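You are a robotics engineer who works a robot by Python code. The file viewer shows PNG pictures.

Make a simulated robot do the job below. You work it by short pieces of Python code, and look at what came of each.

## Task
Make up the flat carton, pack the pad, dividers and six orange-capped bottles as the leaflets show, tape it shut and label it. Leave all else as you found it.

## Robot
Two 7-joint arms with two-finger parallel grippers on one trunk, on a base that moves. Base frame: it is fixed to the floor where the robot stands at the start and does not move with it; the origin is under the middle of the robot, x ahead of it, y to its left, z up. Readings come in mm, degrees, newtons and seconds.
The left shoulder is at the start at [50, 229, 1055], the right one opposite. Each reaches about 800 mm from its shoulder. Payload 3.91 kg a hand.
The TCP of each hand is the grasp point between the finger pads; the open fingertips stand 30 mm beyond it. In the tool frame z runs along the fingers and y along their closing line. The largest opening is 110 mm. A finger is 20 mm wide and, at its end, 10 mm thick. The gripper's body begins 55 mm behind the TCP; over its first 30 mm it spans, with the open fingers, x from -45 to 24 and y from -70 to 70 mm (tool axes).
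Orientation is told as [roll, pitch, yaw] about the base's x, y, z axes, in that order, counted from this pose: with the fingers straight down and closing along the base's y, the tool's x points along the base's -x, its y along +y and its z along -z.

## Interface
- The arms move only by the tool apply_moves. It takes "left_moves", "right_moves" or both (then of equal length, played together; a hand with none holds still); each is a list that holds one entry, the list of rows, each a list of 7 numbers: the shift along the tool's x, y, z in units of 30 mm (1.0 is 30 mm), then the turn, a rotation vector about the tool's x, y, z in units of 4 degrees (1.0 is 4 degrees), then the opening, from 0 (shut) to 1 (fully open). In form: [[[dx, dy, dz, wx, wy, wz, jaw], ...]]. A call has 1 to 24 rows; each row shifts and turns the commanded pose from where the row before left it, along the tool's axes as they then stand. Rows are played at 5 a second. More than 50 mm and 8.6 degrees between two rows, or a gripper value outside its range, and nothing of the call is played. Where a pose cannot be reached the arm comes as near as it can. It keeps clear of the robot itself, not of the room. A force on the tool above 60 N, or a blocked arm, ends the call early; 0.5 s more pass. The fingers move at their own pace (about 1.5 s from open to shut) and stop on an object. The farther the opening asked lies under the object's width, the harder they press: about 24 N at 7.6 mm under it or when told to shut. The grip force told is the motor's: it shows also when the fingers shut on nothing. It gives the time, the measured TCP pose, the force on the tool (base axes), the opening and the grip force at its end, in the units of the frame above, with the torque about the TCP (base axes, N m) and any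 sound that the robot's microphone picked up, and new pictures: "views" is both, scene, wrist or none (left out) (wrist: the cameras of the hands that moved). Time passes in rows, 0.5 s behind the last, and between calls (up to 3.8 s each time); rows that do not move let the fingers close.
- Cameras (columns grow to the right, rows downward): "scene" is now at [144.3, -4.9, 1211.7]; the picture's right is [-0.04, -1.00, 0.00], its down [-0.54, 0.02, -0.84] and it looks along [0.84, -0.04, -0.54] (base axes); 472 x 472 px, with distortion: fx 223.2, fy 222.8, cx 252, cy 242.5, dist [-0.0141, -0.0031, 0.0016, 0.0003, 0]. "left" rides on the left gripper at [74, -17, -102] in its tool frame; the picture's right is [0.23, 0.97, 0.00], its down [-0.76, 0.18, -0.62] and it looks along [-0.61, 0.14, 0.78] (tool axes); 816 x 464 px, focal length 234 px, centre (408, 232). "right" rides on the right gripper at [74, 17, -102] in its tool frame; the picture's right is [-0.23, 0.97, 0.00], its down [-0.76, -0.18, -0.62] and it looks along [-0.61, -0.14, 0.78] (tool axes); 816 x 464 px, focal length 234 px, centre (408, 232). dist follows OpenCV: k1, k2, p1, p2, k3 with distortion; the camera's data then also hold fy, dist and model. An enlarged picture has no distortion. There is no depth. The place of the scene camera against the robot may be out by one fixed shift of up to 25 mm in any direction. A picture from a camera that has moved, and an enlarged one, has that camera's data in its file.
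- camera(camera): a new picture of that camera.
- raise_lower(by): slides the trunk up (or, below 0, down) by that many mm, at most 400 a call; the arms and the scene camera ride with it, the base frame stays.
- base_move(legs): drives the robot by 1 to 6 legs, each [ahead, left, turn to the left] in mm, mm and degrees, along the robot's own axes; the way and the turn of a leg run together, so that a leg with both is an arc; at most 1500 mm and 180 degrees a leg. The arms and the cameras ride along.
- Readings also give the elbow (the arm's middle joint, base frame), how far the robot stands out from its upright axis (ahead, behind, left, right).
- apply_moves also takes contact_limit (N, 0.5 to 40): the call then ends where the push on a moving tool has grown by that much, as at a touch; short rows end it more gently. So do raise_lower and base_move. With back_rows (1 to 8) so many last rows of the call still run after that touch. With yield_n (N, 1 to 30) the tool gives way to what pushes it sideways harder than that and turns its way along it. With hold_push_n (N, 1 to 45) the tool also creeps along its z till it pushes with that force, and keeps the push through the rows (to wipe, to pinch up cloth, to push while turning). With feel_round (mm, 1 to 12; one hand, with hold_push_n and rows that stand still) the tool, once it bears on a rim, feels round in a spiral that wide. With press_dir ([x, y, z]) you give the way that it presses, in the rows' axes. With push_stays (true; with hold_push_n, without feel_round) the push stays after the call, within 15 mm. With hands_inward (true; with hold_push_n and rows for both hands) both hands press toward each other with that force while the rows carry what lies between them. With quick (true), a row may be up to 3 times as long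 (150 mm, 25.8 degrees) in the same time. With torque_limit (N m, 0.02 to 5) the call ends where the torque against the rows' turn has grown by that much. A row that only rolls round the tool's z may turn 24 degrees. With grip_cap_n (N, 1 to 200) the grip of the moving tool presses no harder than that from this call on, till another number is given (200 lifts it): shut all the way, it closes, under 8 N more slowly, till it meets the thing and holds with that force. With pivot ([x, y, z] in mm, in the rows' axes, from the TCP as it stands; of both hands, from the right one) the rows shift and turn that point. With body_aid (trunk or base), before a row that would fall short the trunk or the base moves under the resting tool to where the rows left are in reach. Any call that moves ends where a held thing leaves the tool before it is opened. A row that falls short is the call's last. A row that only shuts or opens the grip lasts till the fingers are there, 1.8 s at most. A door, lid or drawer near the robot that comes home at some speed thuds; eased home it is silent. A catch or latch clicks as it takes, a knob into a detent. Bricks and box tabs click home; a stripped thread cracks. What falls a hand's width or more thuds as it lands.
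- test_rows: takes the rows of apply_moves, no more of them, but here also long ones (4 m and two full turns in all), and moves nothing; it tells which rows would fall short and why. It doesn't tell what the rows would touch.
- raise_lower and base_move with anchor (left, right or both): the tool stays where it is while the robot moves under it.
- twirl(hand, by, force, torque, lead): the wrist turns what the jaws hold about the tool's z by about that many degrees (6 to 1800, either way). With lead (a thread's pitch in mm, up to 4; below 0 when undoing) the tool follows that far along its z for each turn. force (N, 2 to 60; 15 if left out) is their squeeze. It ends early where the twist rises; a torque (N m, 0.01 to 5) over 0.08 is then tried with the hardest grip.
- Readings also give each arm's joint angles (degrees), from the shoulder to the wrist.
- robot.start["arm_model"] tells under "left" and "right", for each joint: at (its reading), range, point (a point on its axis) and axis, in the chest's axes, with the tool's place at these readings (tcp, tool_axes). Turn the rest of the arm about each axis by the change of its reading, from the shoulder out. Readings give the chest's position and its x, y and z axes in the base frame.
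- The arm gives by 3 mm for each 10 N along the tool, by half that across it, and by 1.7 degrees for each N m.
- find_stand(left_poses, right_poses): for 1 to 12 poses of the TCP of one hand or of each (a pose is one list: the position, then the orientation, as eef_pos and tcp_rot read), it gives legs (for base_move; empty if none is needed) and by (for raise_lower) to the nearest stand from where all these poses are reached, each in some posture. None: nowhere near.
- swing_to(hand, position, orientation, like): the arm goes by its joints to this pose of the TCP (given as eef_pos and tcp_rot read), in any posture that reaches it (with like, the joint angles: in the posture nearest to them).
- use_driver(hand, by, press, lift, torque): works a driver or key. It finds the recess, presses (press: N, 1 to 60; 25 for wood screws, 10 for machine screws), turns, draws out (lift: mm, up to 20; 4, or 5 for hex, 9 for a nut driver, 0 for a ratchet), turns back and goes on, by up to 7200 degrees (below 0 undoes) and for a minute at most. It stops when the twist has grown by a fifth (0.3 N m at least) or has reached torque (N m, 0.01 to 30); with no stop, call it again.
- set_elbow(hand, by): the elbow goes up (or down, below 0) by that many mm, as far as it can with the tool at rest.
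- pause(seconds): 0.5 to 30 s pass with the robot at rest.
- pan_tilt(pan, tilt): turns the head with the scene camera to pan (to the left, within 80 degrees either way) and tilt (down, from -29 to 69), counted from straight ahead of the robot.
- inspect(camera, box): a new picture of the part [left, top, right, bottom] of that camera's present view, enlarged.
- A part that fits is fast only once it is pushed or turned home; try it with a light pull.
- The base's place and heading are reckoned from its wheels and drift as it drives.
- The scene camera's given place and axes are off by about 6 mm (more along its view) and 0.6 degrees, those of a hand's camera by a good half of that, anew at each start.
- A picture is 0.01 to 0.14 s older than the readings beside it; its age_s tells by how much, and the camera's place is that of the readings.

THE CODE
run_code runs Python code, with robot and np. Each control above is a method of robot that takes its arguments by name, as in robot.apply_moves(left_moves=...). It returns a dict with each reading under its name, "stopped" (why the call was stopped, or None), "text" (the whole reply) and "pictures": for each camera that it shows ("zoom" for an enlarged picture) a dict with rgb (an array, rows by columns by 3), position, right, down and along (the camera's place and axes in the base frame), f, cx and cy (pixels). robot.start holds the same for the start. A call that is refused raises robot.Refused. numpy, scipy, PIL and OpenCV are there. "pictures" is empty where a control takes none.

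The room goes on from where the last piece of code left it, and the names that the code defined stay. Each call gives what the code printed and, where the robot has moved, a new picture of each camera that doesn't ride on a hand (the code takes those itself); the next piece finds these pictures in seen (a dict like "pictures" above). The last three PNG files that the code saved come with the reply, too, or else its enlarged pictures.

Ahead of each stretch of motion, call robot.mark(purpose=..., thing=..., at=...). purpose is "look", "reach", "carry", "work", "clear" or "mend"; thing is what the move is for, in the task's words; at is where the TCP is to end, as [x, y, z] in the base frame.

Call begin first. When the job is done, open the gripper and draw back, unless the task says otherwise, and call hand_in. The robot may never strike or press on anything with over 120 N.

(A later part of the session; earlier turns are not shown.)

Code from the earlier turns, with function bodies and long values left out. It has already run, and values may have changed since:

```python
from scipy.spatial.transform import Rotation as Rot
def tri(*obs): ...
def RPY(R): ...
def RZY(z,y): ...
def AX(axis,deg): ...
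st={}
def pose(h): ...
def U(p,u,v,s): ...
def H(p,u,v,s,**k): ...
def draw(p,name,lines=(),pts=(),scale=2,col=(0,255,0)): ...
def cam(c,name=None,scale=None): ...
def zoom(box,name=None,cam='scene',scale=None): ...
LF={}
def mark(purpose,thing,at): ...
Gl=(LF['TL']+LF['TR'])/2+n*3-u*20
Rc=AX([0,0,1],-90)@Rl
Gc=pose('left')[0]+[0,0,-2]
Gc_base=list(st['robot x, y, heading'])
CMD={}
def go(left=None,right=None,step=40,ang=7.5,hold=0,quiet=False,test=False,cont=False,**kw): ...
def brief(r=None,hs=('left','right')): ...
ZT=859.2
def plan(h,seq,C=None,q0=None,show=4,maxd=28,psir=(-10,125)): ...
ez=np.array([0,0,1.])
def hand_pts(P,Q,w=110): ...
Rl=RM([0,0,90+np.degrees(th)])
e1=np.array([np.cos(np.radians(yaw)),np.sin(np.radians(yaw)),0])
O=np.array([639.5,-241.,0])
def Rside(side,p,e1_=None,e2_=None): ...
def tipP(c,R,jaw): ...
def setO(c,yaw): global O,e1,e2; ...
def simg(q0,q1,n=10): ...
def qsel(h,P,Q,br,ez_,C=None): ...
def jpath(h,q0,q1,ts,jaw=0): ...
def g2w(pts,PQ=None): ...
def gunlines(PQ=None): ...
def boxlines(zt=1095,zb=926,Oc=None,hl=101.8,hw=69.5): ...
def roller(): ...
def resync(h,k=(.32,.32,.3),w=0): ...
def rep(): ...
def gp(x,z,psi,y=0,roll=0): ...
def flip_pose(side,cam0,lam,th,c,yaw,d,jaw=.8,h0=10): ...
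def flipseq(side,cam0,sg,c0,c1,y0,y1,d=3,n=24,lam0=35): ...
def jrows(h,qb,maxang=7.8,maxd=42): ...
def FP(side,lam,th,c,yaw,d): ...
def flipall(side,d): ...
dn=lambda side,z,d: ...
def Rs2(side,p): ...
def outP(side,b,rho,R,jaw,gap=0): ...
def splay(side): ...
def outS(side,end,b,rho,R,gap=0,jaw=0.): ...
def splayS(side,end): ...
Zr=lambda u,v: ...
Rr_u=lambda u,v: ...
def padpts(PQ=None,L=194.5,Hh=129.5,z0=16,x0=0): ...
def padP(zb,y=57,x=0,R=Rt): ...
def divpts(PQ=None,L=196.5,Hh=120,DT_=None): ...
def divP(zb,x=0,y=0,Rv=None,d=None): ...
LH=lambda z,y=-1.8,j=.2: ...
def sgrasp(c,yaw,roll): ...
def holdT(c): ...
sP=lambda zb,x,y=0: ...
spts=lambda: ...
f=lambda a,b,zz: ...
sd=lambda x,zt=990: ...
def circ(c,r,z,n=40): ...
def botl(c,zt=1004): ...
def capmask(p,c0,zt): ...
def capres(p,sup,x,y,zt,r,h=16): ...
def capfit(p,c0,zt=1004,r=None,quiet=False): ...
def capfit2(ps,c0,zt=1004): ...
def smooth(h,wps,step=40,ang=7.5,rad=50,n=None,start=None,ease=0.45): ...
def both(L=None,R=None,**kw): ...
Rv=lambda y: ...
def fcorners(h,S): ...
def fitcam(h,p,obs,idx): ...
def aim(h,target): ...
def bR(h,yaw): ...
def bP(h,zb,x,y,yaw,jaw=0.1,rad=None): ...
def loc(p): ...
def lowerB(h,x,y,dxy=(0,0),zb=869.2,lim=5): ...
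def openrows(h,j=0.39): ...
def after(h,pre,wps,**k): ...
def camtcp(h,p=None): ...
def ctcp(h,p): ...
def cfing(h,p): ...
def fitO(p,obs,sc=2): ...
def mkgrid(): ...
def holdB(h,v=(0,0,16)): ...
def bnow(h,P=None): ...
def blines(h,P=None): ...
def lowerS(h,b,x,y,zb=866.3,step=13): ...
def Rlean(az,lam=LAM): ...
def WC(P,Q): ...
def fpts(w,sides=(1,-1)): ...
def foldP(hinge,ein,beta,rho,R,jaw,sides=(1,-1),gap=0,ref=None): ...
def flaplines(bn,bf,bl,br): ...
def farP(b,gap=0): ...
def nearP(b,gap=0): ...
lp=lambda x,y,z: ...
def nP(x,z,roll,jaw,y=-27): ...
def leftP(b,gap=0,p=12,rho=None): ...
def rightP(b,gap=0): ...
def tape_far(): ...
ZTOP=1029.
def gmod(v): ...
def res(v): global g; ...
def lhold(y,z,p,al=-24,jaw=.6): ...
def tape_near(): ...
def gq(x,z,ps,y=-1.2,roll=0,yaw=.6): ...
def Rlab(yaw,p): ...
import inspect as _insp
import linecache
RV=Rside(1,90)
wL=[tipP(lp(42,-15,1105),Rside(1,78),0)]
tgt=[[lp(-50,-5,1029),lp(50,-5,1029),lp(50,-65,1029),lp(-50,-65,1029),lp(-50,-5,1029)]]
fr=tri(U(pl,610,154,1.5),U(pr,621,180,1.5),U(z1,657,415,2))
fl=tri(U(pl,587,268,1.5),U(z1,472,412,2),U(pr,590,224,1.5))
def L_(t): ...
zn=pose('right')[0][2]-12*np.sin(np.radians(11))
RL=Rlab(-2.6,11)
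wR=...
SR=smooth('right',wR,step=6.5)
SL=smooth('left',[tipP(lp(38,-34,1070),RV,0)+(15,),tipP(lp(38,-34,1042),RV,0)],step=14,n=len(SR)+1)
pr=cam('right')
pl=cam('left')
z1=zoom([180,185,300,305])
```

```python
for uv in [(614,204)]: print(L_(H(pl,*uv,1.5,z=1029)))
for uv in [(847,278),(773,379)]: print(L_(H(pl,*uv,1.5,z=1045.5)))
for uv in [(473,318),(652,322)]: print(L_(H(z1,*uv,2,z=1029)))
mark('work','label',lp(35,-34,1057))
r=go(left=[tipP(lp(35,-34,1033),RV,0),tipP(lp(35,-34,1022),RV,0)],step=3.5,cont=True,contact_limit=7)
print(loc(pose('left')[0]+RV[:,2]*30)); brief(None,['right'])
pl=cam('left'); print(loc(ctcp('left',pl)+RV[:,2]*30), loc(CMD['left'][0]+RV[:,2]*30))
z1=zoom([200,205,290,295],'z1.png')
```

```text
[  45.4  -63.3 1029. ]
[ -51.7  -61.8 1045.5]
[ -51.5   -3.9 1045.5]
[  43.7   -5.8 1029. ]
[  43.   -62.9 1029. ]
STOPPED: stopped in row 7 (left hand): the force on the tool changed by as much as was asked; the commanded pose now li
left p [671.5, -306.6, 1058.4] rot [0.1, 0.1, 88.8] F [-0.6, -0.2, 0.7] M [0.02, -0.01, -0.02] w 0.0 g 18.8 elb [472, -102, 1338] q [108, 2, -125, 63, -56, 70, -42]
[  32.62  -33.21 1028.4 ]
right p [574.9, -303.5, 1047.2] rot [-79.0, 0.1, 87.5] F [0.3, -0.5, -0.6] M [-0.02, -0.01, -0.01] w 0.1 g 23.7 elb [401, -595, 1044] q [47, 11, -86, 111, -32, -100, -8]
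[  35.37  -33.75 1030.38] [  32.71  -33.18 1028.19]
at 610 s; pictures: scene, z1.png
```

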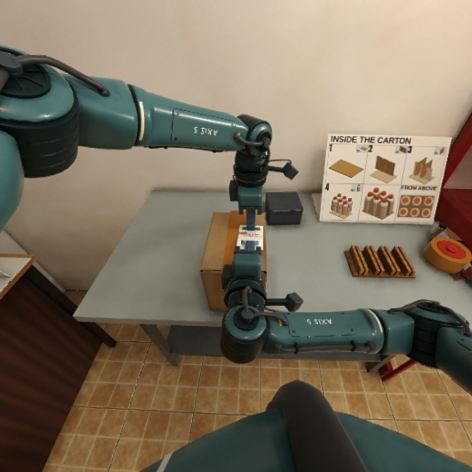

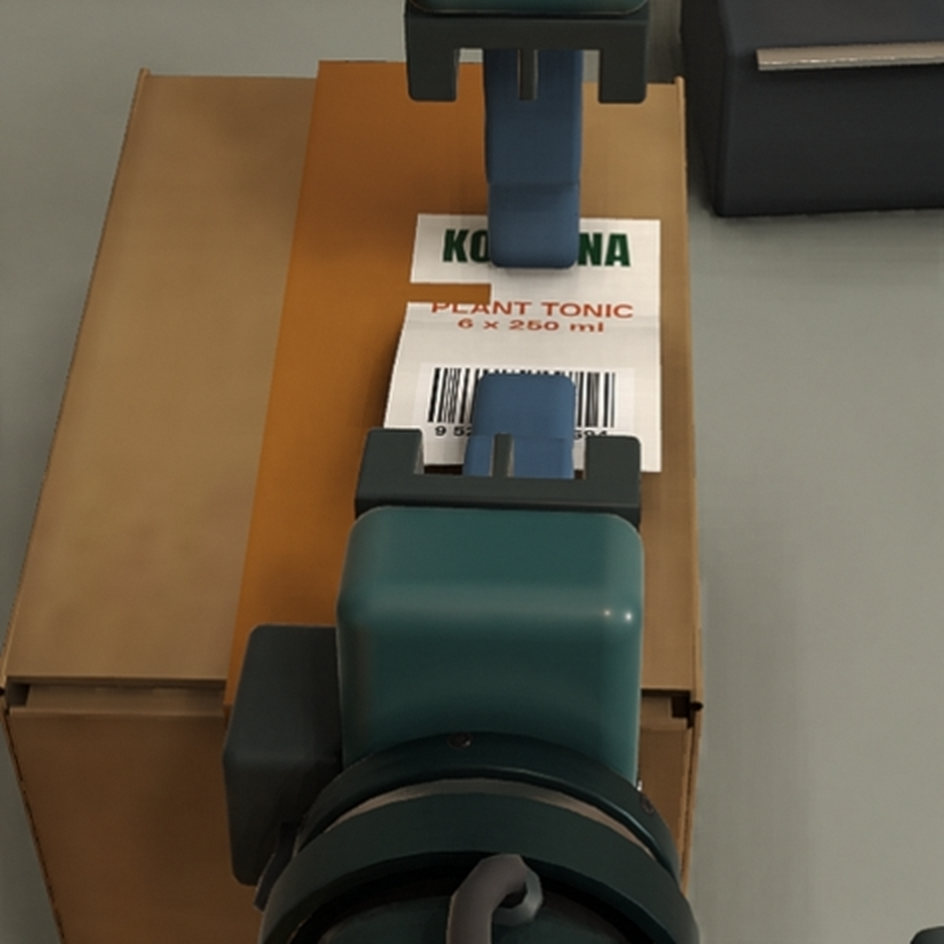

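```python
pL0=CMD['left'][0].copy()
r=both([(pL0+[0,0,-1.4],RV,0),(pL0+[0,0,-2.8],RV,0)],None)
mark('clear','label',tipP(lp(-75,-33,1050),RL,0)[0])
pR0=CMD['right'][0].copy()
SR=[(pR0+[0,0,1.0],RL,.08),(pR0+[0,0,2.5],RL,.08),(pR0+[0,0,3],RL,.08)]+[(pR0-e1*d+[0,0,3+d*.05],RL,.08) for d in (4,12,22,32,40)]
r=both(None,SR); brief(None,['left'])
z1=zoom([200,205,290,295],'z1.png'); pr=cam('right'); z2=zoom([330,90,490,260],'z2.png',cam='right'); pl=cam('left','l.png')
```

```text
left p [671.6, -306.6, 1058.3] rot [0.2, 0.2, 88.8] F [-1.7, 0.3, 6.2] M [0.07, 0.05, 0.0] w 0.0 g 19.0 elb [472, -104, 1339] q [108, 2, -125, 63, -56, 70, -42]
right p [535.0, -303.1, 1053.6] rot [-79.1, 0.1, 87.5] F [0.2, 0.0, -0.4] M [-0.03, 0.0, 0.03] w 8.5 g 0.1 elb [382, -592, 1025] q [42, 10, -87, 117, -38, -104, -13]
left p [671.6, -306.6, 1058.3] rot [0.2, 0.2, 88.8] F [-2.4, 0.5, 6.5] M [0.0, 0.09, -0.04] w 0.0 g 19.2 elb [472, -104, 1339] q [108, 2, -125, 63, -56, 70, -42]
at 613 s; pictures: scene, z1.png, z2.png, l.png
```

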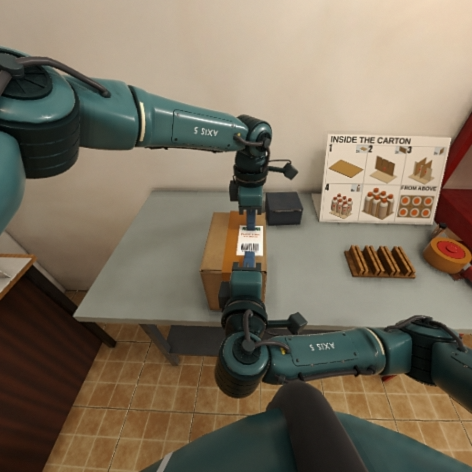

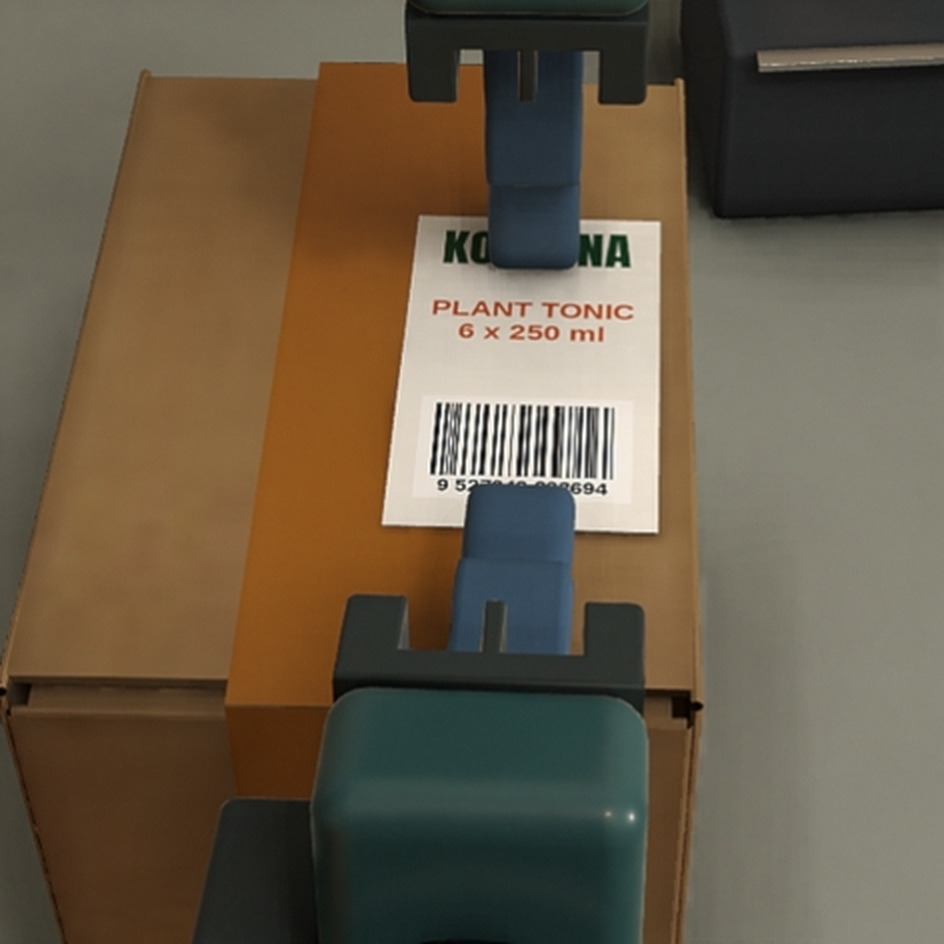

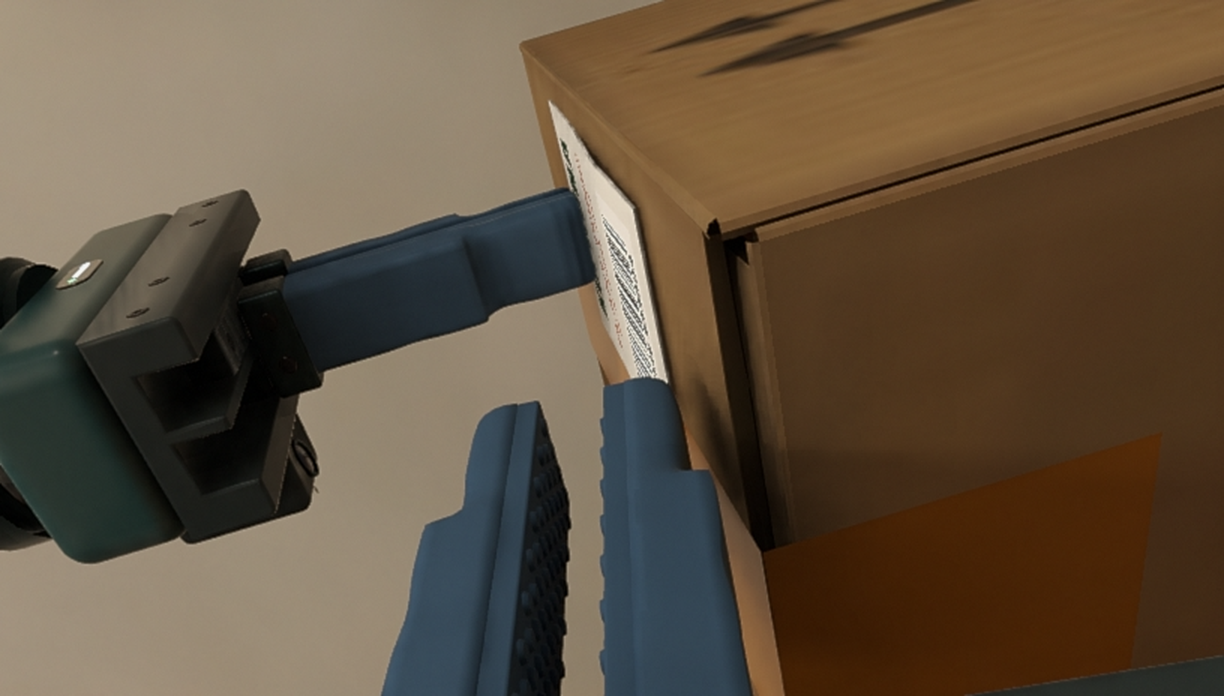

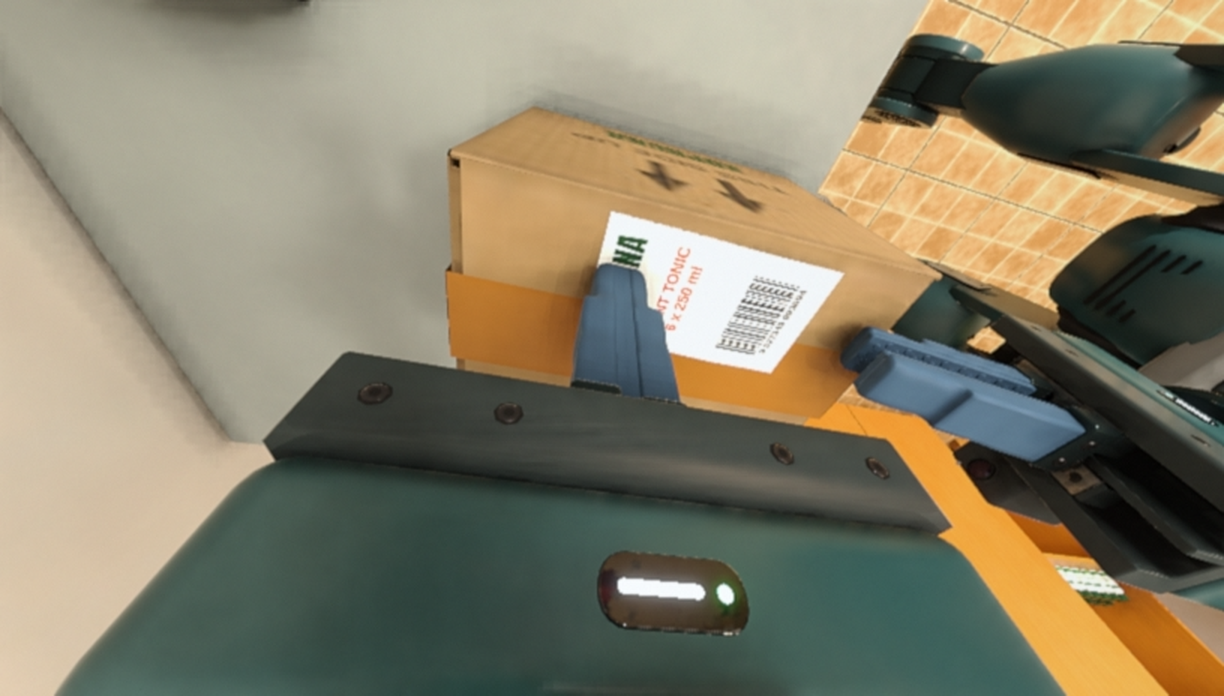

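```python
def Rpush(pp,yaw=0):
    a=AX(ez,yaw)@e1; z=a*np.cos(np.radians(pp))-ez*np.sin(np.radians(pp)); R=RZY(z,np.cross(ez,a))
    return R if R[2,0]>0 else RZY(z,-np.cross(ez,a))
RP=Rpush(20)
def slerpR(A,B,t): return A@Rot.from_rotvec(Rot.from_matrix(A.T@B).as_rotvec()*t).as_matrix()
wR=[tipP(lp(-122,-28,1046),slerpR(RL,RP,.2),.2)+(18,),tipP(lp(-122,-6,965),slerpR(RL,RP,.85),.7)+(25,),tipP(lp(-109,0,945),RP,.7)]
SR=smooth('right',wR,step=25,ang=8)
m,path=plan('right',SR,q0=st['right_joint angles'],show=3)
for s in SR:
    P=np.array([loc(p) for p in hand_pts(s[0],s[1],s[2]*110)]); low=P[P[:,2]<1033]
    print(np.round(loc(s[0]+s[1][:,2]*30)), 'max x below top', low[:,0].max().round(1) if len(low) else None)
both(None,SR,test=True);
```

```text
0 [ 525. -301. 1053.] q [ 18   4 -69 117 -54 -88 -33] m 26 elb [ 278. -560.  963.] wr [ 339. -294. 1090.]
3 [ 489. -294. 1042.] q [ 13   4 -72 120 -58 -88 -56] m 24 elb [ 251. -557.  955.] wr [ 304. -292. 1085.]
6 [ 489. -286. 1011.] q [ 12   4 -73 116 -57 -87 -75] m 26 elb [ 246. -559.  954.] wr [ 306. -285. 1063.]
9 [ 491. -277.  980.] q [ 15   4 -76 110 -53 -88 -93] m 26 elb [ 260. -560.  957.] wr [ 311. -275. 1040.]
12 [ 503. -269.  955.] q [  16    3  -75  105  -52  -86 -108] m 25 elb [ 262. -552.  958.] wr [ 324. -265. 1020.]
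min margin 24 
[ -84.  -32. 1047.] max x below top -87.2
[-101.  -30. 1047.] max x below top -104.3
[-116.  -28. 1043.] max x below top -119.2
[-121.  -25. 1035.] max x below top -124.9
[-122.  -22. 1025.] max x below top -125.9
[-122.  -19. 1014.] max x below top -118.1
[-122.  -16. 1003.] max x below top -118.4
[-122.  -13.  992.] max x below top -114.0
[-122.  -10.  982.] max x below top -114.0
[-120.   -7.  971.] max x below top -113.3
[-117.   -4.  960.] max x below top -111.2
[-112.   -2.  950.] max x below top -108.0
[-109.   -0.  945.] max x below top -105.6
every row is in reach
at 613 s; pictures: scene
```

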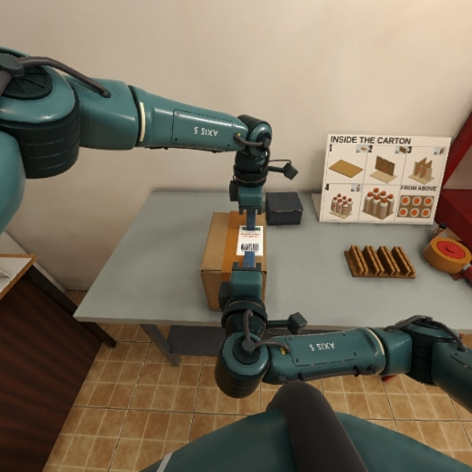

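```python
wR=[tipP(lp(-124,-28,1051),slerpR(RL,RP,.15),.08)+(14,),tipP(lp(-122,-6,965),slerpR(RL,RP,.85),.7)+(25,),tipP(lp(-107.5,0,945),RP,.7)]
SR=smooth('right',wR,step=25,ang=8)
mark('reach','carton',wR[-1][0])
r=both(None,SR); brief(None,['left'])
pr=cam('right'); print(loc(ctcp('right',pr)+RP[:,2]*30)); draw(pr,'r.png',boxlines(ZTOP,ZT),[],1.5)
mark('work','label',lp(-41,-34,1057))
pL0=CMD['left'][0].copy()
r=both([(pL0-e1*d+[0,0,-.5],RV,0) for d in (3,8,13,16)],None)
z1=zoom([200,205,290,295],'z1.png')
```

```text
right p [503.0, -271.5, 954.0] rot [-0.1, 70.2, 178.6] F [-0.3, 0.0, -0.3] M [0.0, 0.02, -0.01] w 79.9 g 0.0 elb [348, -567, 998] q [34, 6, -91, 105, -37, -100, -94]
left p [671.7, -306.6, 1058.3] rot [0.2, 0.2, 88.8] F [-2.5, -0.1, 4.8] M [0.02, 0.08, 0.0] w 0.0 g 19.3 elb [472, -104, 1339] q [108, 2, -125, 63, -56, 70, -42]
[-109.13   -1.1   944.65]
left p [660.6, -306.7, 1059.6] rot [-0.8, 0.1, 88.7] F [5.8, 0.3, 6.2] M [-0.03, -0.13, -0.02] w 0.0 g 19.0 elb [468, -92, 1348] q [110, 4, -125, 69, -58, 68, -39]
at 617 s; pictures: scene, r.png, z1.png
```

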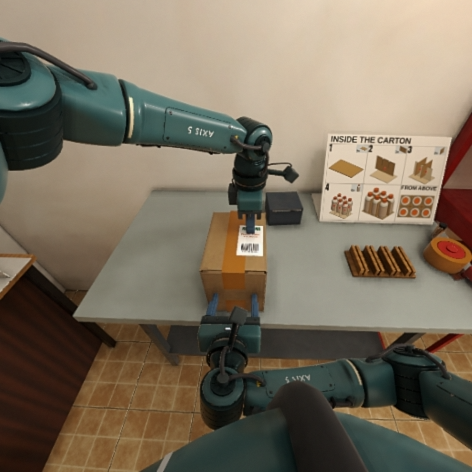

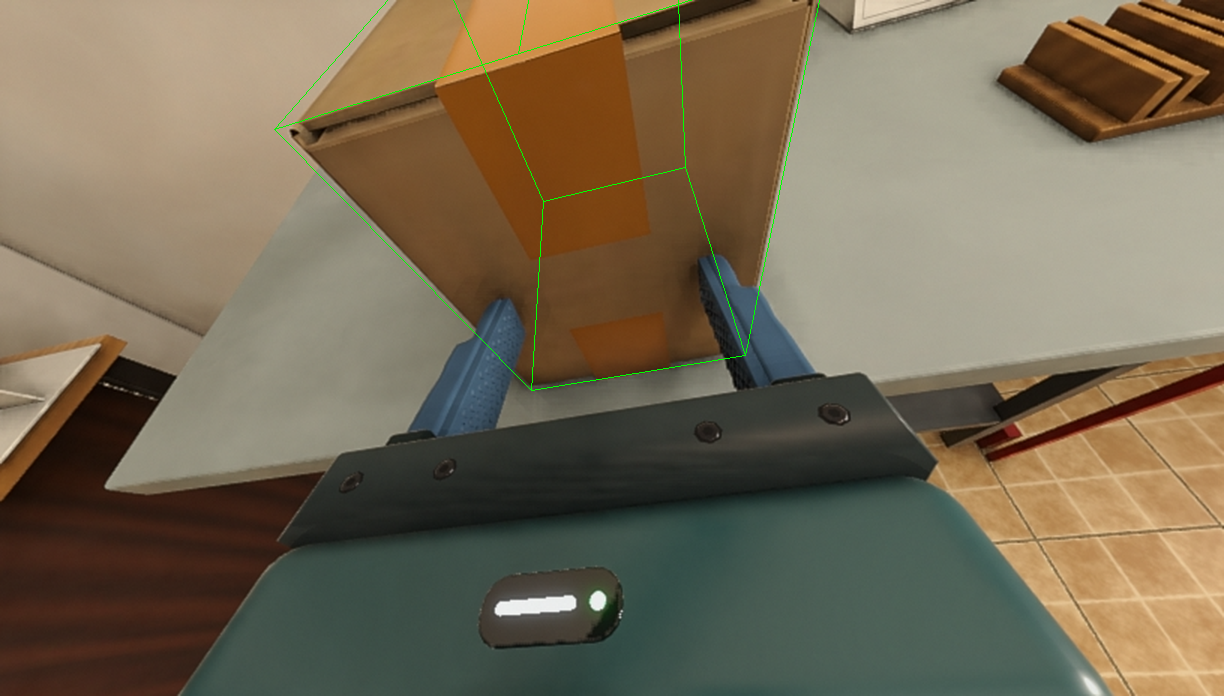

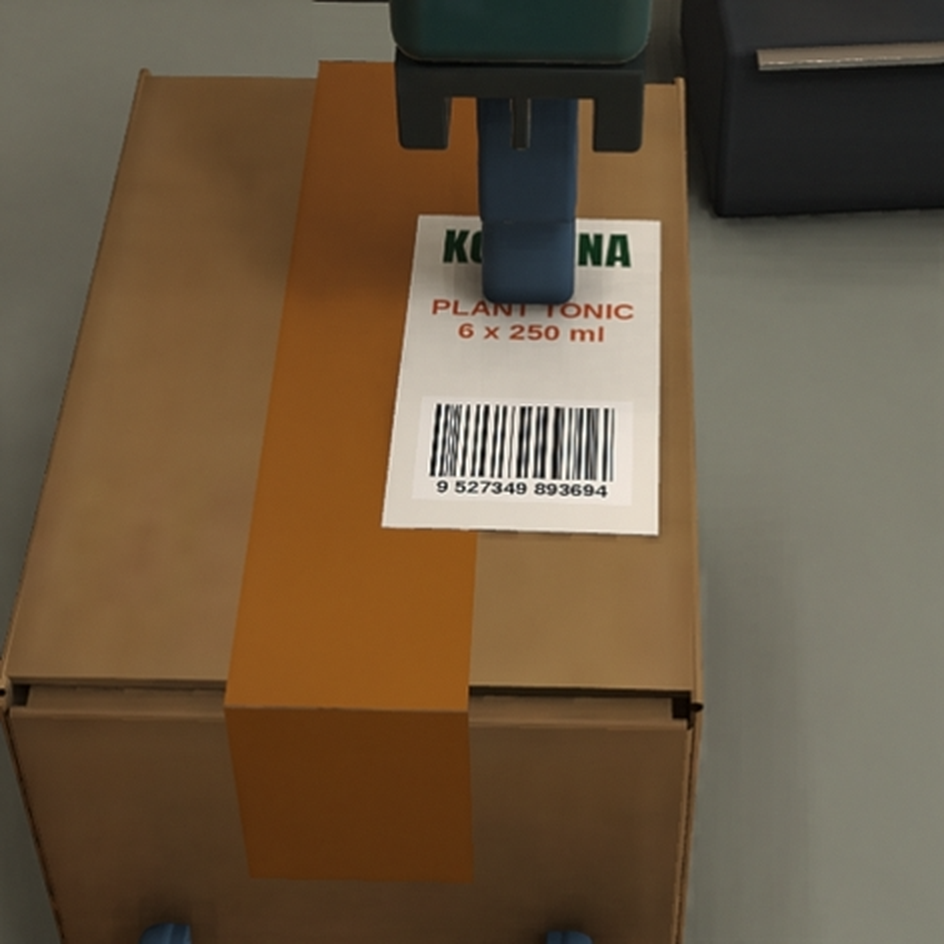

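```python
pL0=CMD['left'][0].copy(); x0=loc(pL0)[0]; print(x0)
xs=np.linspace(x0,-44,12)[1:]
r=both([(pL0+e1*(x-x0),RV,0) for x in list(xs)+[xs[-1]]],None,hold_push_n=9)
brief(None,['right']); print(loc(pose('left')[0]+RV[:,2]*30))
z1=zoom([200,205,290,295],'z1.png'); pl=cam('left'); z2=zoom([250,80,560,290],'z2.png',cam='left')
```

```text
16.7102593508524
left p [600.7, -305.6, 1058.6] rot [-0.9, 0.2, 88.7] F [6.5, -0.2, 7.0] M [-0.01, -0.12, 0.03] w 0.0 g 19.4 elb [457, -72, 1378] q [116, 8, -126, 87, -60, 62, -28]
right p [503.2, -271.2, 954.0] rot [-0.4, 70.2, 178.4] F [0.0, 0.6, -0.1] M [-0.02, 0.0, -0.02] w 76.6 g 0.0 elb [348, -567, 998] q [34, 6, -91, 105, -37, -100, -94]
[ -38.18  -33.94 1028.6 ]
at 620 s; pictures: scene, z1.png, z2.png
```

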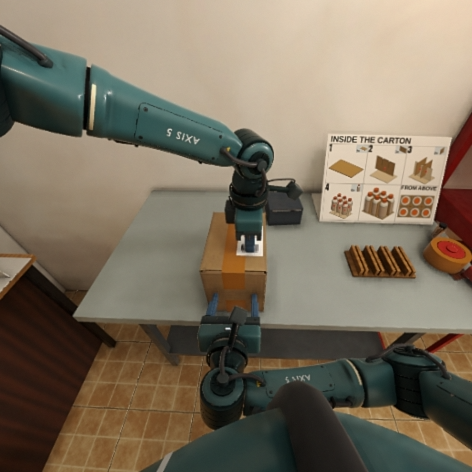

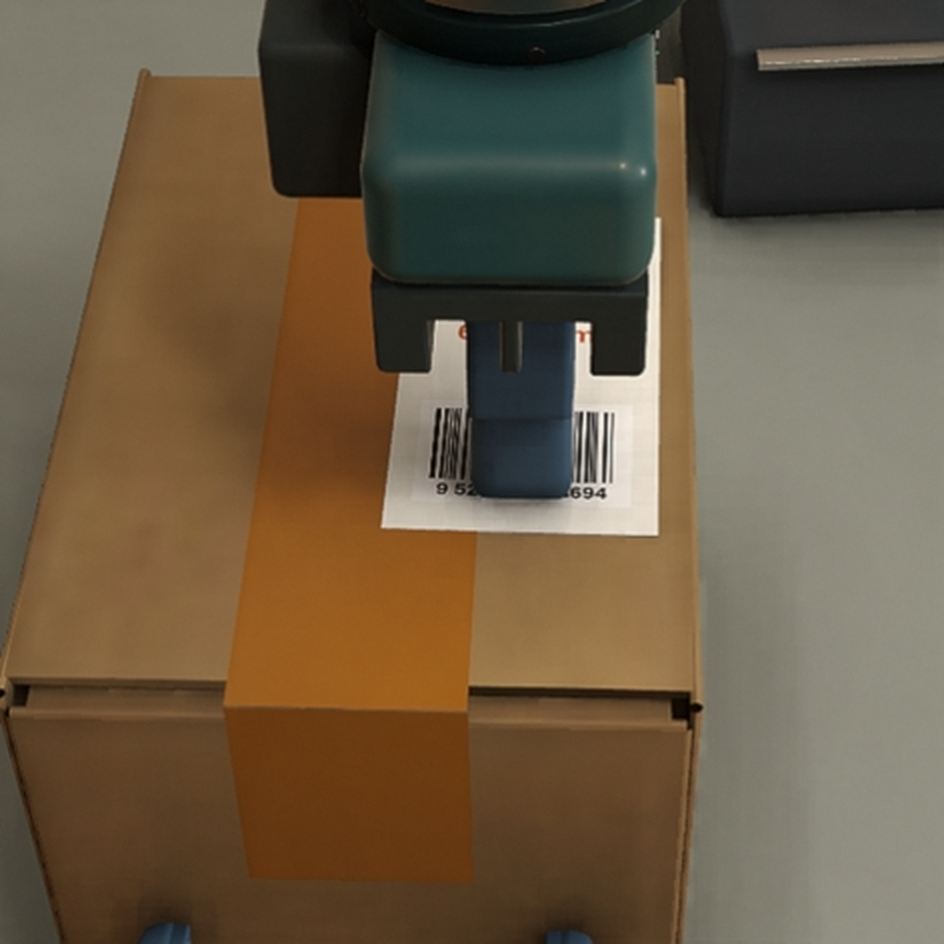

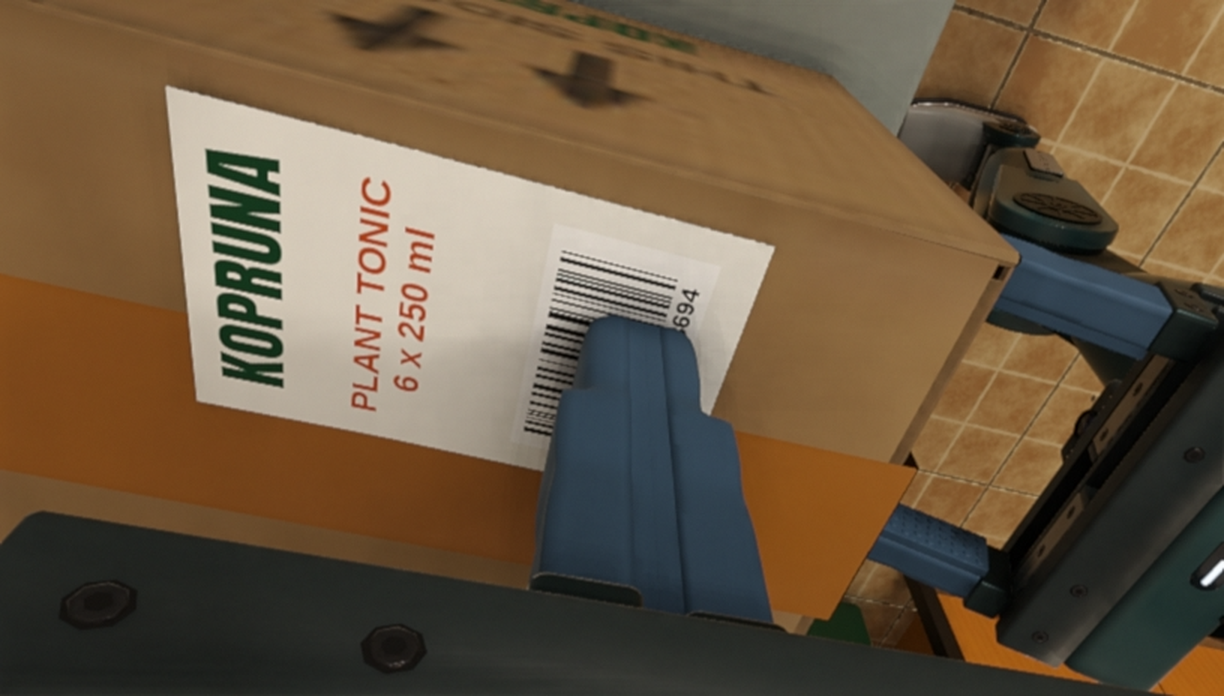

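```python
pL0=CMD['left'][0].copy(); l0=loc(pL0); print(l0)
off=loc(ctcp('left',pl))-l0; print(off)
zz=l0[2]
wp=[(lp(-50,-35,zz),RV,0,4),(lp(-48,-53,zz),RV,0,5),(lp(36,-52,zz),RV,0,6),(lp(36,-14,zz),RV,0,6),(lp(-48,-17,zz),RV,0)]
SL=smooth('left',wp,step=11); print(len(SL))
mark('work','label',wp[-1][0])
r=both(SL,None,hold_push_n=8)
brief(None,['right']); print(loc(pose('left')[0]+RV[:,2]*30))
z1=zoom([200,205,290,295],'z1.png'); pl=cam('left'); z2=zoom([250,80,560,290],'z2.png',cam='left')
```

```text
[ -39.14  -33.94 1056.52]
[0.77 0.4  2.46]
23
left p [592.1, -287.8, 1058.1] rot [-0.2, -0.2, 88.6] F [6.7, 0.5, 7.1] M [0.01, -0.28, -0.02] w 0.0 g 18.8 elb [457, -52, 1372] q [115, 12, -124, 90, -63, 64, -27]
right p [503.3, -271.2, 954.0] rot [-0.3, 70.3, 178.4] F [0.7, 0.7, 0.7] M [0.0, -0.02, 0.01] w 76.6 g 0.1 elb [348, -567, 998] q [34, 6, -91, 105, -37, -100, -94]
[ -47.21  -16.36 1028.1 ]
at 625 s; pictures: scene, z1.png, z2.png
```

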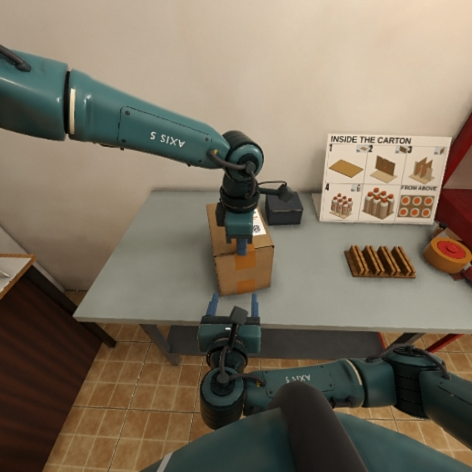

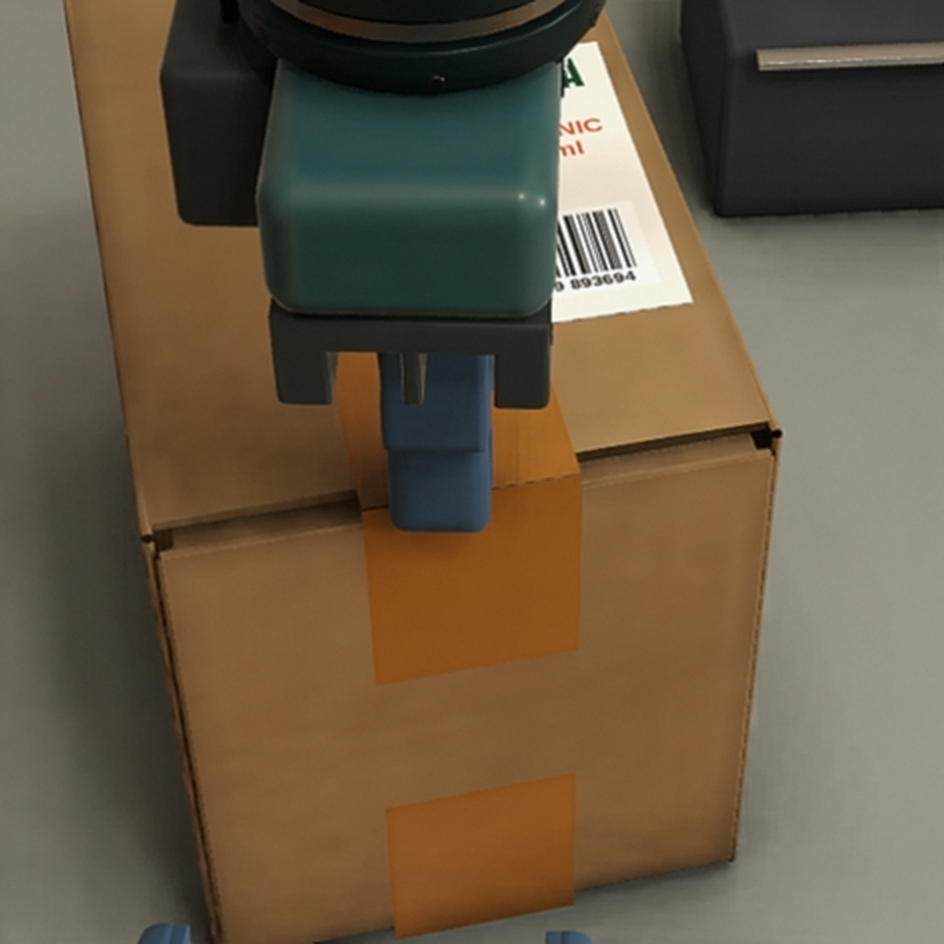

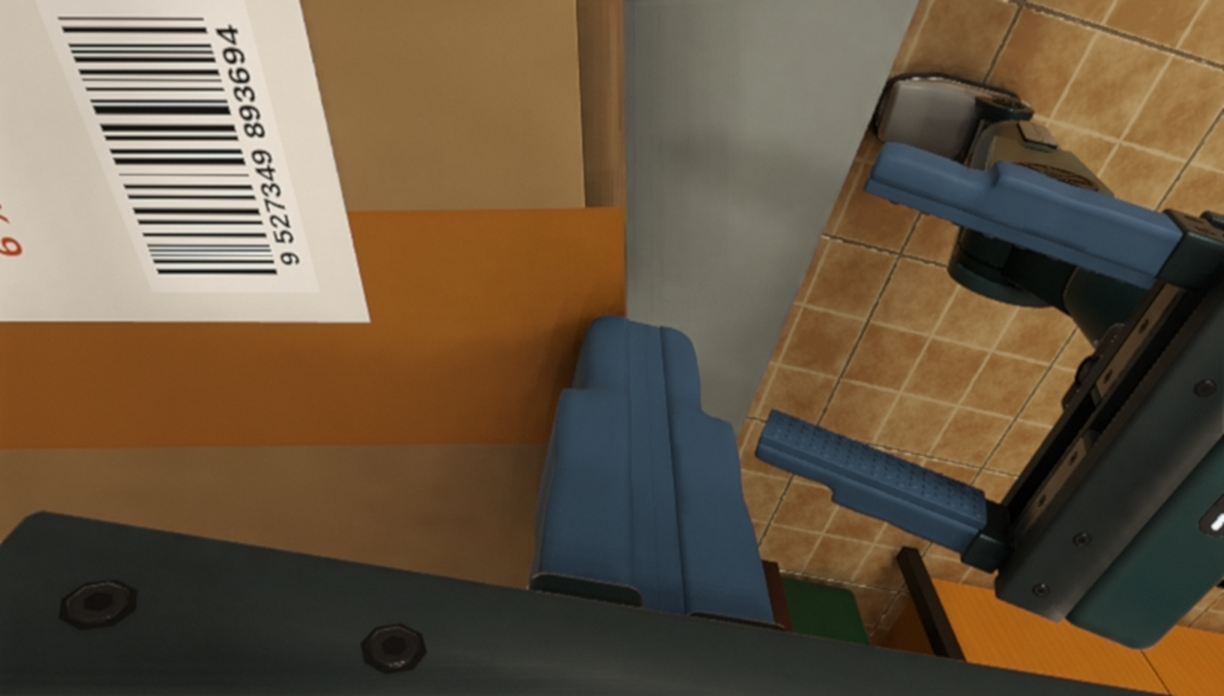

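```python
z3=zoom([185,180,305,300],'z3.png')
for uv in [(146,539),(778,433)]: print(np.round(H(z1,*uv,2,z=1028),1))
print(np.round(H(z1,733,860,2,z=ZT),1))
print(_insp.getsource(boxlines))
print(Gl,Gc,RPY(Rc),RPY(Rl) if 'Rl' in globals() else None,Gc_base,LF)
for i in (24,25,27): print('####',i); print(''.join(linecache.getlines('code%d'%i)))
```

```text
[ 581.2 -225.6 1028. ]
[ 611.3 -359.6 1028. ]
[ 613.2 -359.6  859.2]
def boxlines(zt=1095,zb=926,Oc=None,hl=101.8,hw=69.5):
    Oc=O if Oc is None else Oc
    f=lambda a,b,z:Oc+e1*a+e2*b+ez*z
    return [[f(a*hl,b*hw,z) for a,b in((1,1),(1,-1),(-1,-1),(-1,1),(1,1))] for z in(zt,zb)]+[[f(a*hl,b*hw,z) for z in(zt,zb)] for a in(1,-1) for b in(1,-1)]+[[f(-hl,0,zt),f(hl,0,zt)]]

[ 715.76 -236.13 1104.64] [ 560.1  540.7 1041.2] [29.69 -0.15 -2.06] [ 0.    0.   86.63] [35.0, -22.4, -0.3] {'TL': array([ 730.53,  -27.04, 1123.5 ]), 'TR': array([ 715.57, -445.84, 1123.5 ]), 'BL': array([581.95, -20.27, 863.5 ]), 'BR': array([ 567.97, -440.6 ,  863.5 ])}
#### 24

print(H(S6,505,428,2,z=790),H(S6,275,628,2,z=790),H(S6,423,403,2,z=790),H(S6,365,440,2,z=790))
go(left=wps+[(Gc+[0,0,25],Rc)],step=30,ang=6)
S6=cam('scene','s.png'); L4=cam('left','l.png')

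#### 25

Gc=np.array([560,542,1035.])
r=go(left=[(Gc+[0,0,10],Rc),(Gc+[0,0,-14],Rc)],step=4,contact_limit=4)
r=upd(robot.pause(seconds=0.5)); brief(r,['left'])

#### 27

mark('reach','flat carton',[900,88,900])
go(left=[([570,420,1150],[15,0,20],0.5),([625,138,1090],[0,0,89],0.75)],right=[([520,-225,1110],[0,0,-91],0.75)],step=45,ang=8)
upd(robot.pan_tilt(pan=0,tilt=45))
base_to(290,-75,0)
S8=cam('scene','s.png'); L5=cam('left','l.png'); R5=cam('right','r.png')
at 625 s; pictures: z3.png
```

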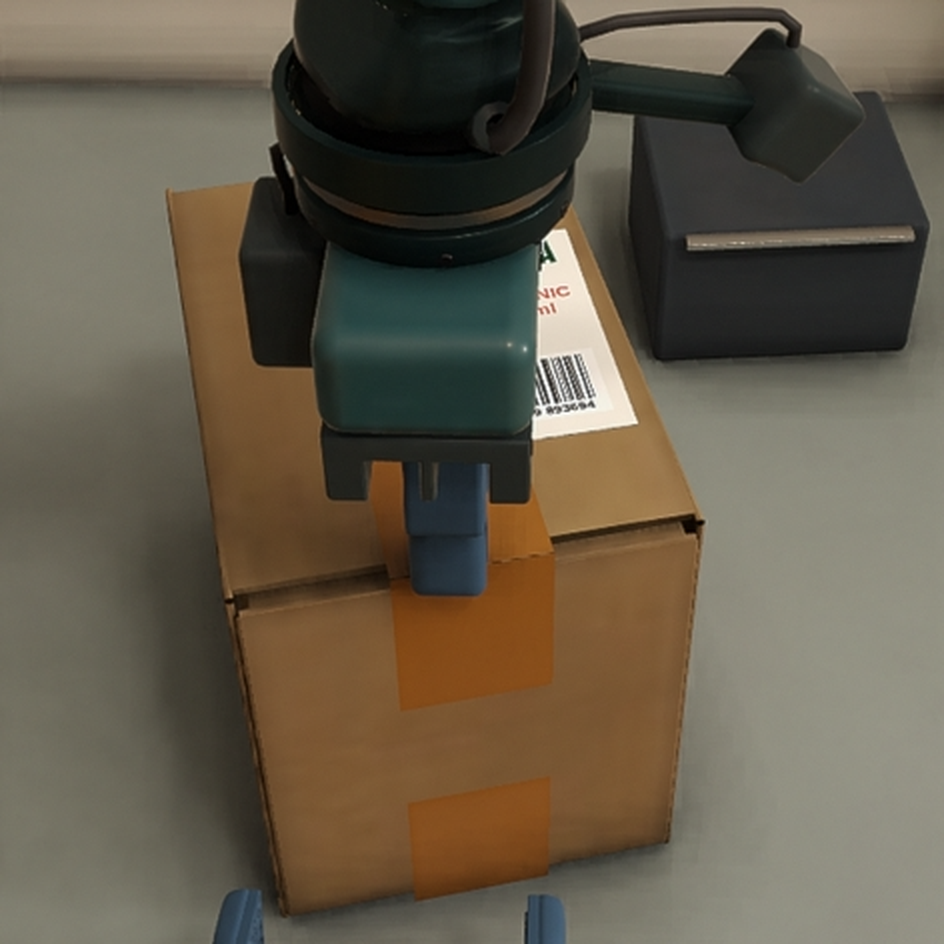

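```python
v=fitO(z3,[((229,600),(-99,68.5,1028)),((700,523),(-99,-68.5,1028)),((168,192),(99,68.5,1028)),((284,914),(-99,68.5,ZT)),((668,842),(-99,-68.5,ZT))])
setO(v[:2],v[2]); yaw0=v[2]
print(robot.start['left_eef_pos'],robot.start['right_eef_pos'],robot.start['right_tcp_rot'],robot.start['right_joint angles'])
def Rpw(yaw,pp=20):
    a=AX(ez,yaw)@np.array([1.,0,0]); z=a*np.cos(np.radians(pp))-ez*np.sin(np.radians(pp)); R=RZY(z,np.cross(ez,a))
    return R if R[2,0]>0 else RZY(z,-np.cross(ez,a))
c=lp(-104,0,942); push=[]
N=16
for i in range(1,N+1):
    yw=yaw0+(2-yaw0)*i/N; c=c+AX(ez,yw-(2-yaw0)/N/2)@np.array([215/N,0,0]); push.append(tipP(c,Rpw(yw),.7))
print('end tips',c)
appr=smooth('right',[tipP(lp(-112,0,942),Rpw(yaw0),.7)+(5,),tipP(lp(-104,0,942),Rpw(yaw0),.7)],step=16)
print(len(appr)); m,path=plan('right',appr+push,q0=st['right_joint angles'],show=4)
Lmid=(np.array([645,150,1150.]),AX(ez,8)@Rc,.3)
pL=pose('left')[0]
SL=smooth('left',[(pL+[0,0,45],RV,0,15),(np.array([630,-100,1150.]),slerpR(RV,Lmid[1],.45),.2,90),Lmid],step=32,ang=6); print(len(SL))
m,path=plan('left',SL,q0=st['left_joint angles'],show=4)
```

```text
fit [ 693.64 -270.37   12.7 ] [ 0.4  0.4  1.3  0.2  1.2 -0.1 -2.  -1.2 -0.9  0.7]
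[509.5, 276.4, 1090.5] [373.2, -185.3, 1011.9] [0.1, 0.0, -0.1] [91.4, 45.7, -62.0, 115.9, -75.5, 115.2, -106.2]
end tips [ 805.1  -265.77  942.  ]
6
0 [ 510. -273.  955.] q [  21    6  -79  106  -46  -89 -105] m 26 elb [ 293. -567.  967.] wr [ 331. -273. 1020.]
4 [ 558. -300.  952.] q [  29   18  -77  110  -34  -73 -105] m 34 elb [ 326. -633.  994.] wr [ 384. -339. 1017.]
8 [ 604. -290.  952.] q [ 45  16 -88 101 -24 -75 -94] m 38 elb [ 391. -621. 1040.] wr [ 429. -323. 1017.]
12 [ 657. -280.  952.] q [ 51  11 -88  90 -19 -71 -91] m 33 elb [ 414. -596. 1060.] wr [ 480. -305. 1017.]
16 [ 710. -273.  952.] q [ 56   5 -89  76 -15 -66 -88] m 28 elb [ 433. -566. 1081.] wr [ 532. -289. 1017.]
20 [ 764. -268.  952.] q [ 58  -2 -87  59 -14 -58 -87] m 21 elb [ 440. -528. 1093.] wr [ 585. -276. 1017.]
21 [ 777. -267.  952.] q [ 59  -4 -87  54 -13 -56 -87] m 19 elb [ 440. -516. 1097.] wr [ 598. -273. 1017.]
min margin 19 
18
0 [ 591. -288. 1070.] q [ 110   16 -115   91  -70   72  -24] m 32 elb [ 463.  -31. 1349.] wr [ 591. -288. 1260.]
4 [ 608. -208. 1123.] q [ 114   24 -114   88  -66   84  -51] m 30 elb [ 442.   11. 1367.] wr [ 621. -224. 1312.]
8 [ 627.  -96. 1145.] q [ 120   31 -123   83  -67   92  -86] m 23 elb [ 418.   46. 1381.] wr [ 650. -138. 1329.]
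12 [ 637.   22. 1150.] q [ 122   39 -128   80  -78   95 -119] m 18 elb [ 394.   86. 1375.] wr [ 659.  -47. 1326.]
16 [ 644.  137. 1150.] q [ 120   49 -128   76  -93   95 -152] m 18 elb [ 367.  124. 1353.] wr [ 655.   45. 1316.]
17 [ 645.  150. 1150.] q [ 121   49 -129   75  -94   93 -156] m 16 elb [ 364.  126. 1353.] wr [ 654.   56. 1315.]
min margin 16
at 625 s; pictures: none, as the robot has not moved
```

```python
CMD['left']=pose('left')
SL=smooth('left',[(pL+[0,0,45],RV,0,15),(np.array([630,-100,1150.]),slerpR(RV,Lmid[1],.45),.2,90),Lmid],step=36,ang=7.5); print(len(SL))
appr=smooth('right',[tipP(lp(-116,0,942),Rpw(yaw0),.7)+(5,),tipP(lp(-106,0,942),Rpw(yaw0),.7)],step=12)
mark('clear','label',Lmid[0])
k=len(appr)+2
r=both(SL[:k],[(CMD['right'][0],CMD['right'][1],.7)]*2+appr)
mark('work','carton',push[-1][0])
r=both(SL[k:],push[:9])
ps=cam('scene'); z1=zoom([185,160,305,280],'z1.png'); pr=cam('right','r.png')
```

```text
15
left p [633.9, -5.5, 1146.3] rot [20.7, -4.3, 33.6] F [-0.1, 0.2, -0.5] M [0.0, 0.01, 0.01] w 26.2 g 0.2 elb [400, 73, 1378] q [121, 36, -128, 81, -74, 95, -112]
right p [561.6, -300.9, 952.5] rot [0.1, 70.0, -167.0] F [-0.2, -0.3, 0.0] M [0.03, -0.03, 0.01] w 76.6 g 0.0 elb [375, -638, 1029] q [41, 19, -90, 109, -28, -78, -95]
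left p [642.3, 150.2, 1146.2] rot [30.0, 0.9, 6.0] F [-0.3, 0.5, 0.6] M [-0.01, 0.03, 0.02] w 32.4 g 0.1 elb [366, 129, 1351] q [120, 49, -129, 75, -95, 94, -156]
right p [680.3, -274.3, 951.0] rot [-0.2, 70.0, -173.1] F [-5.3, -0.7, 0.6] M [-0.03, 0.0, 0.13] w 76.7 g 0.6 elb [410, -583, 1051] q [48, 8, -83, 84, -21, -67, -94]
at 630 s; pictures: scene, z1.png, r.png
```

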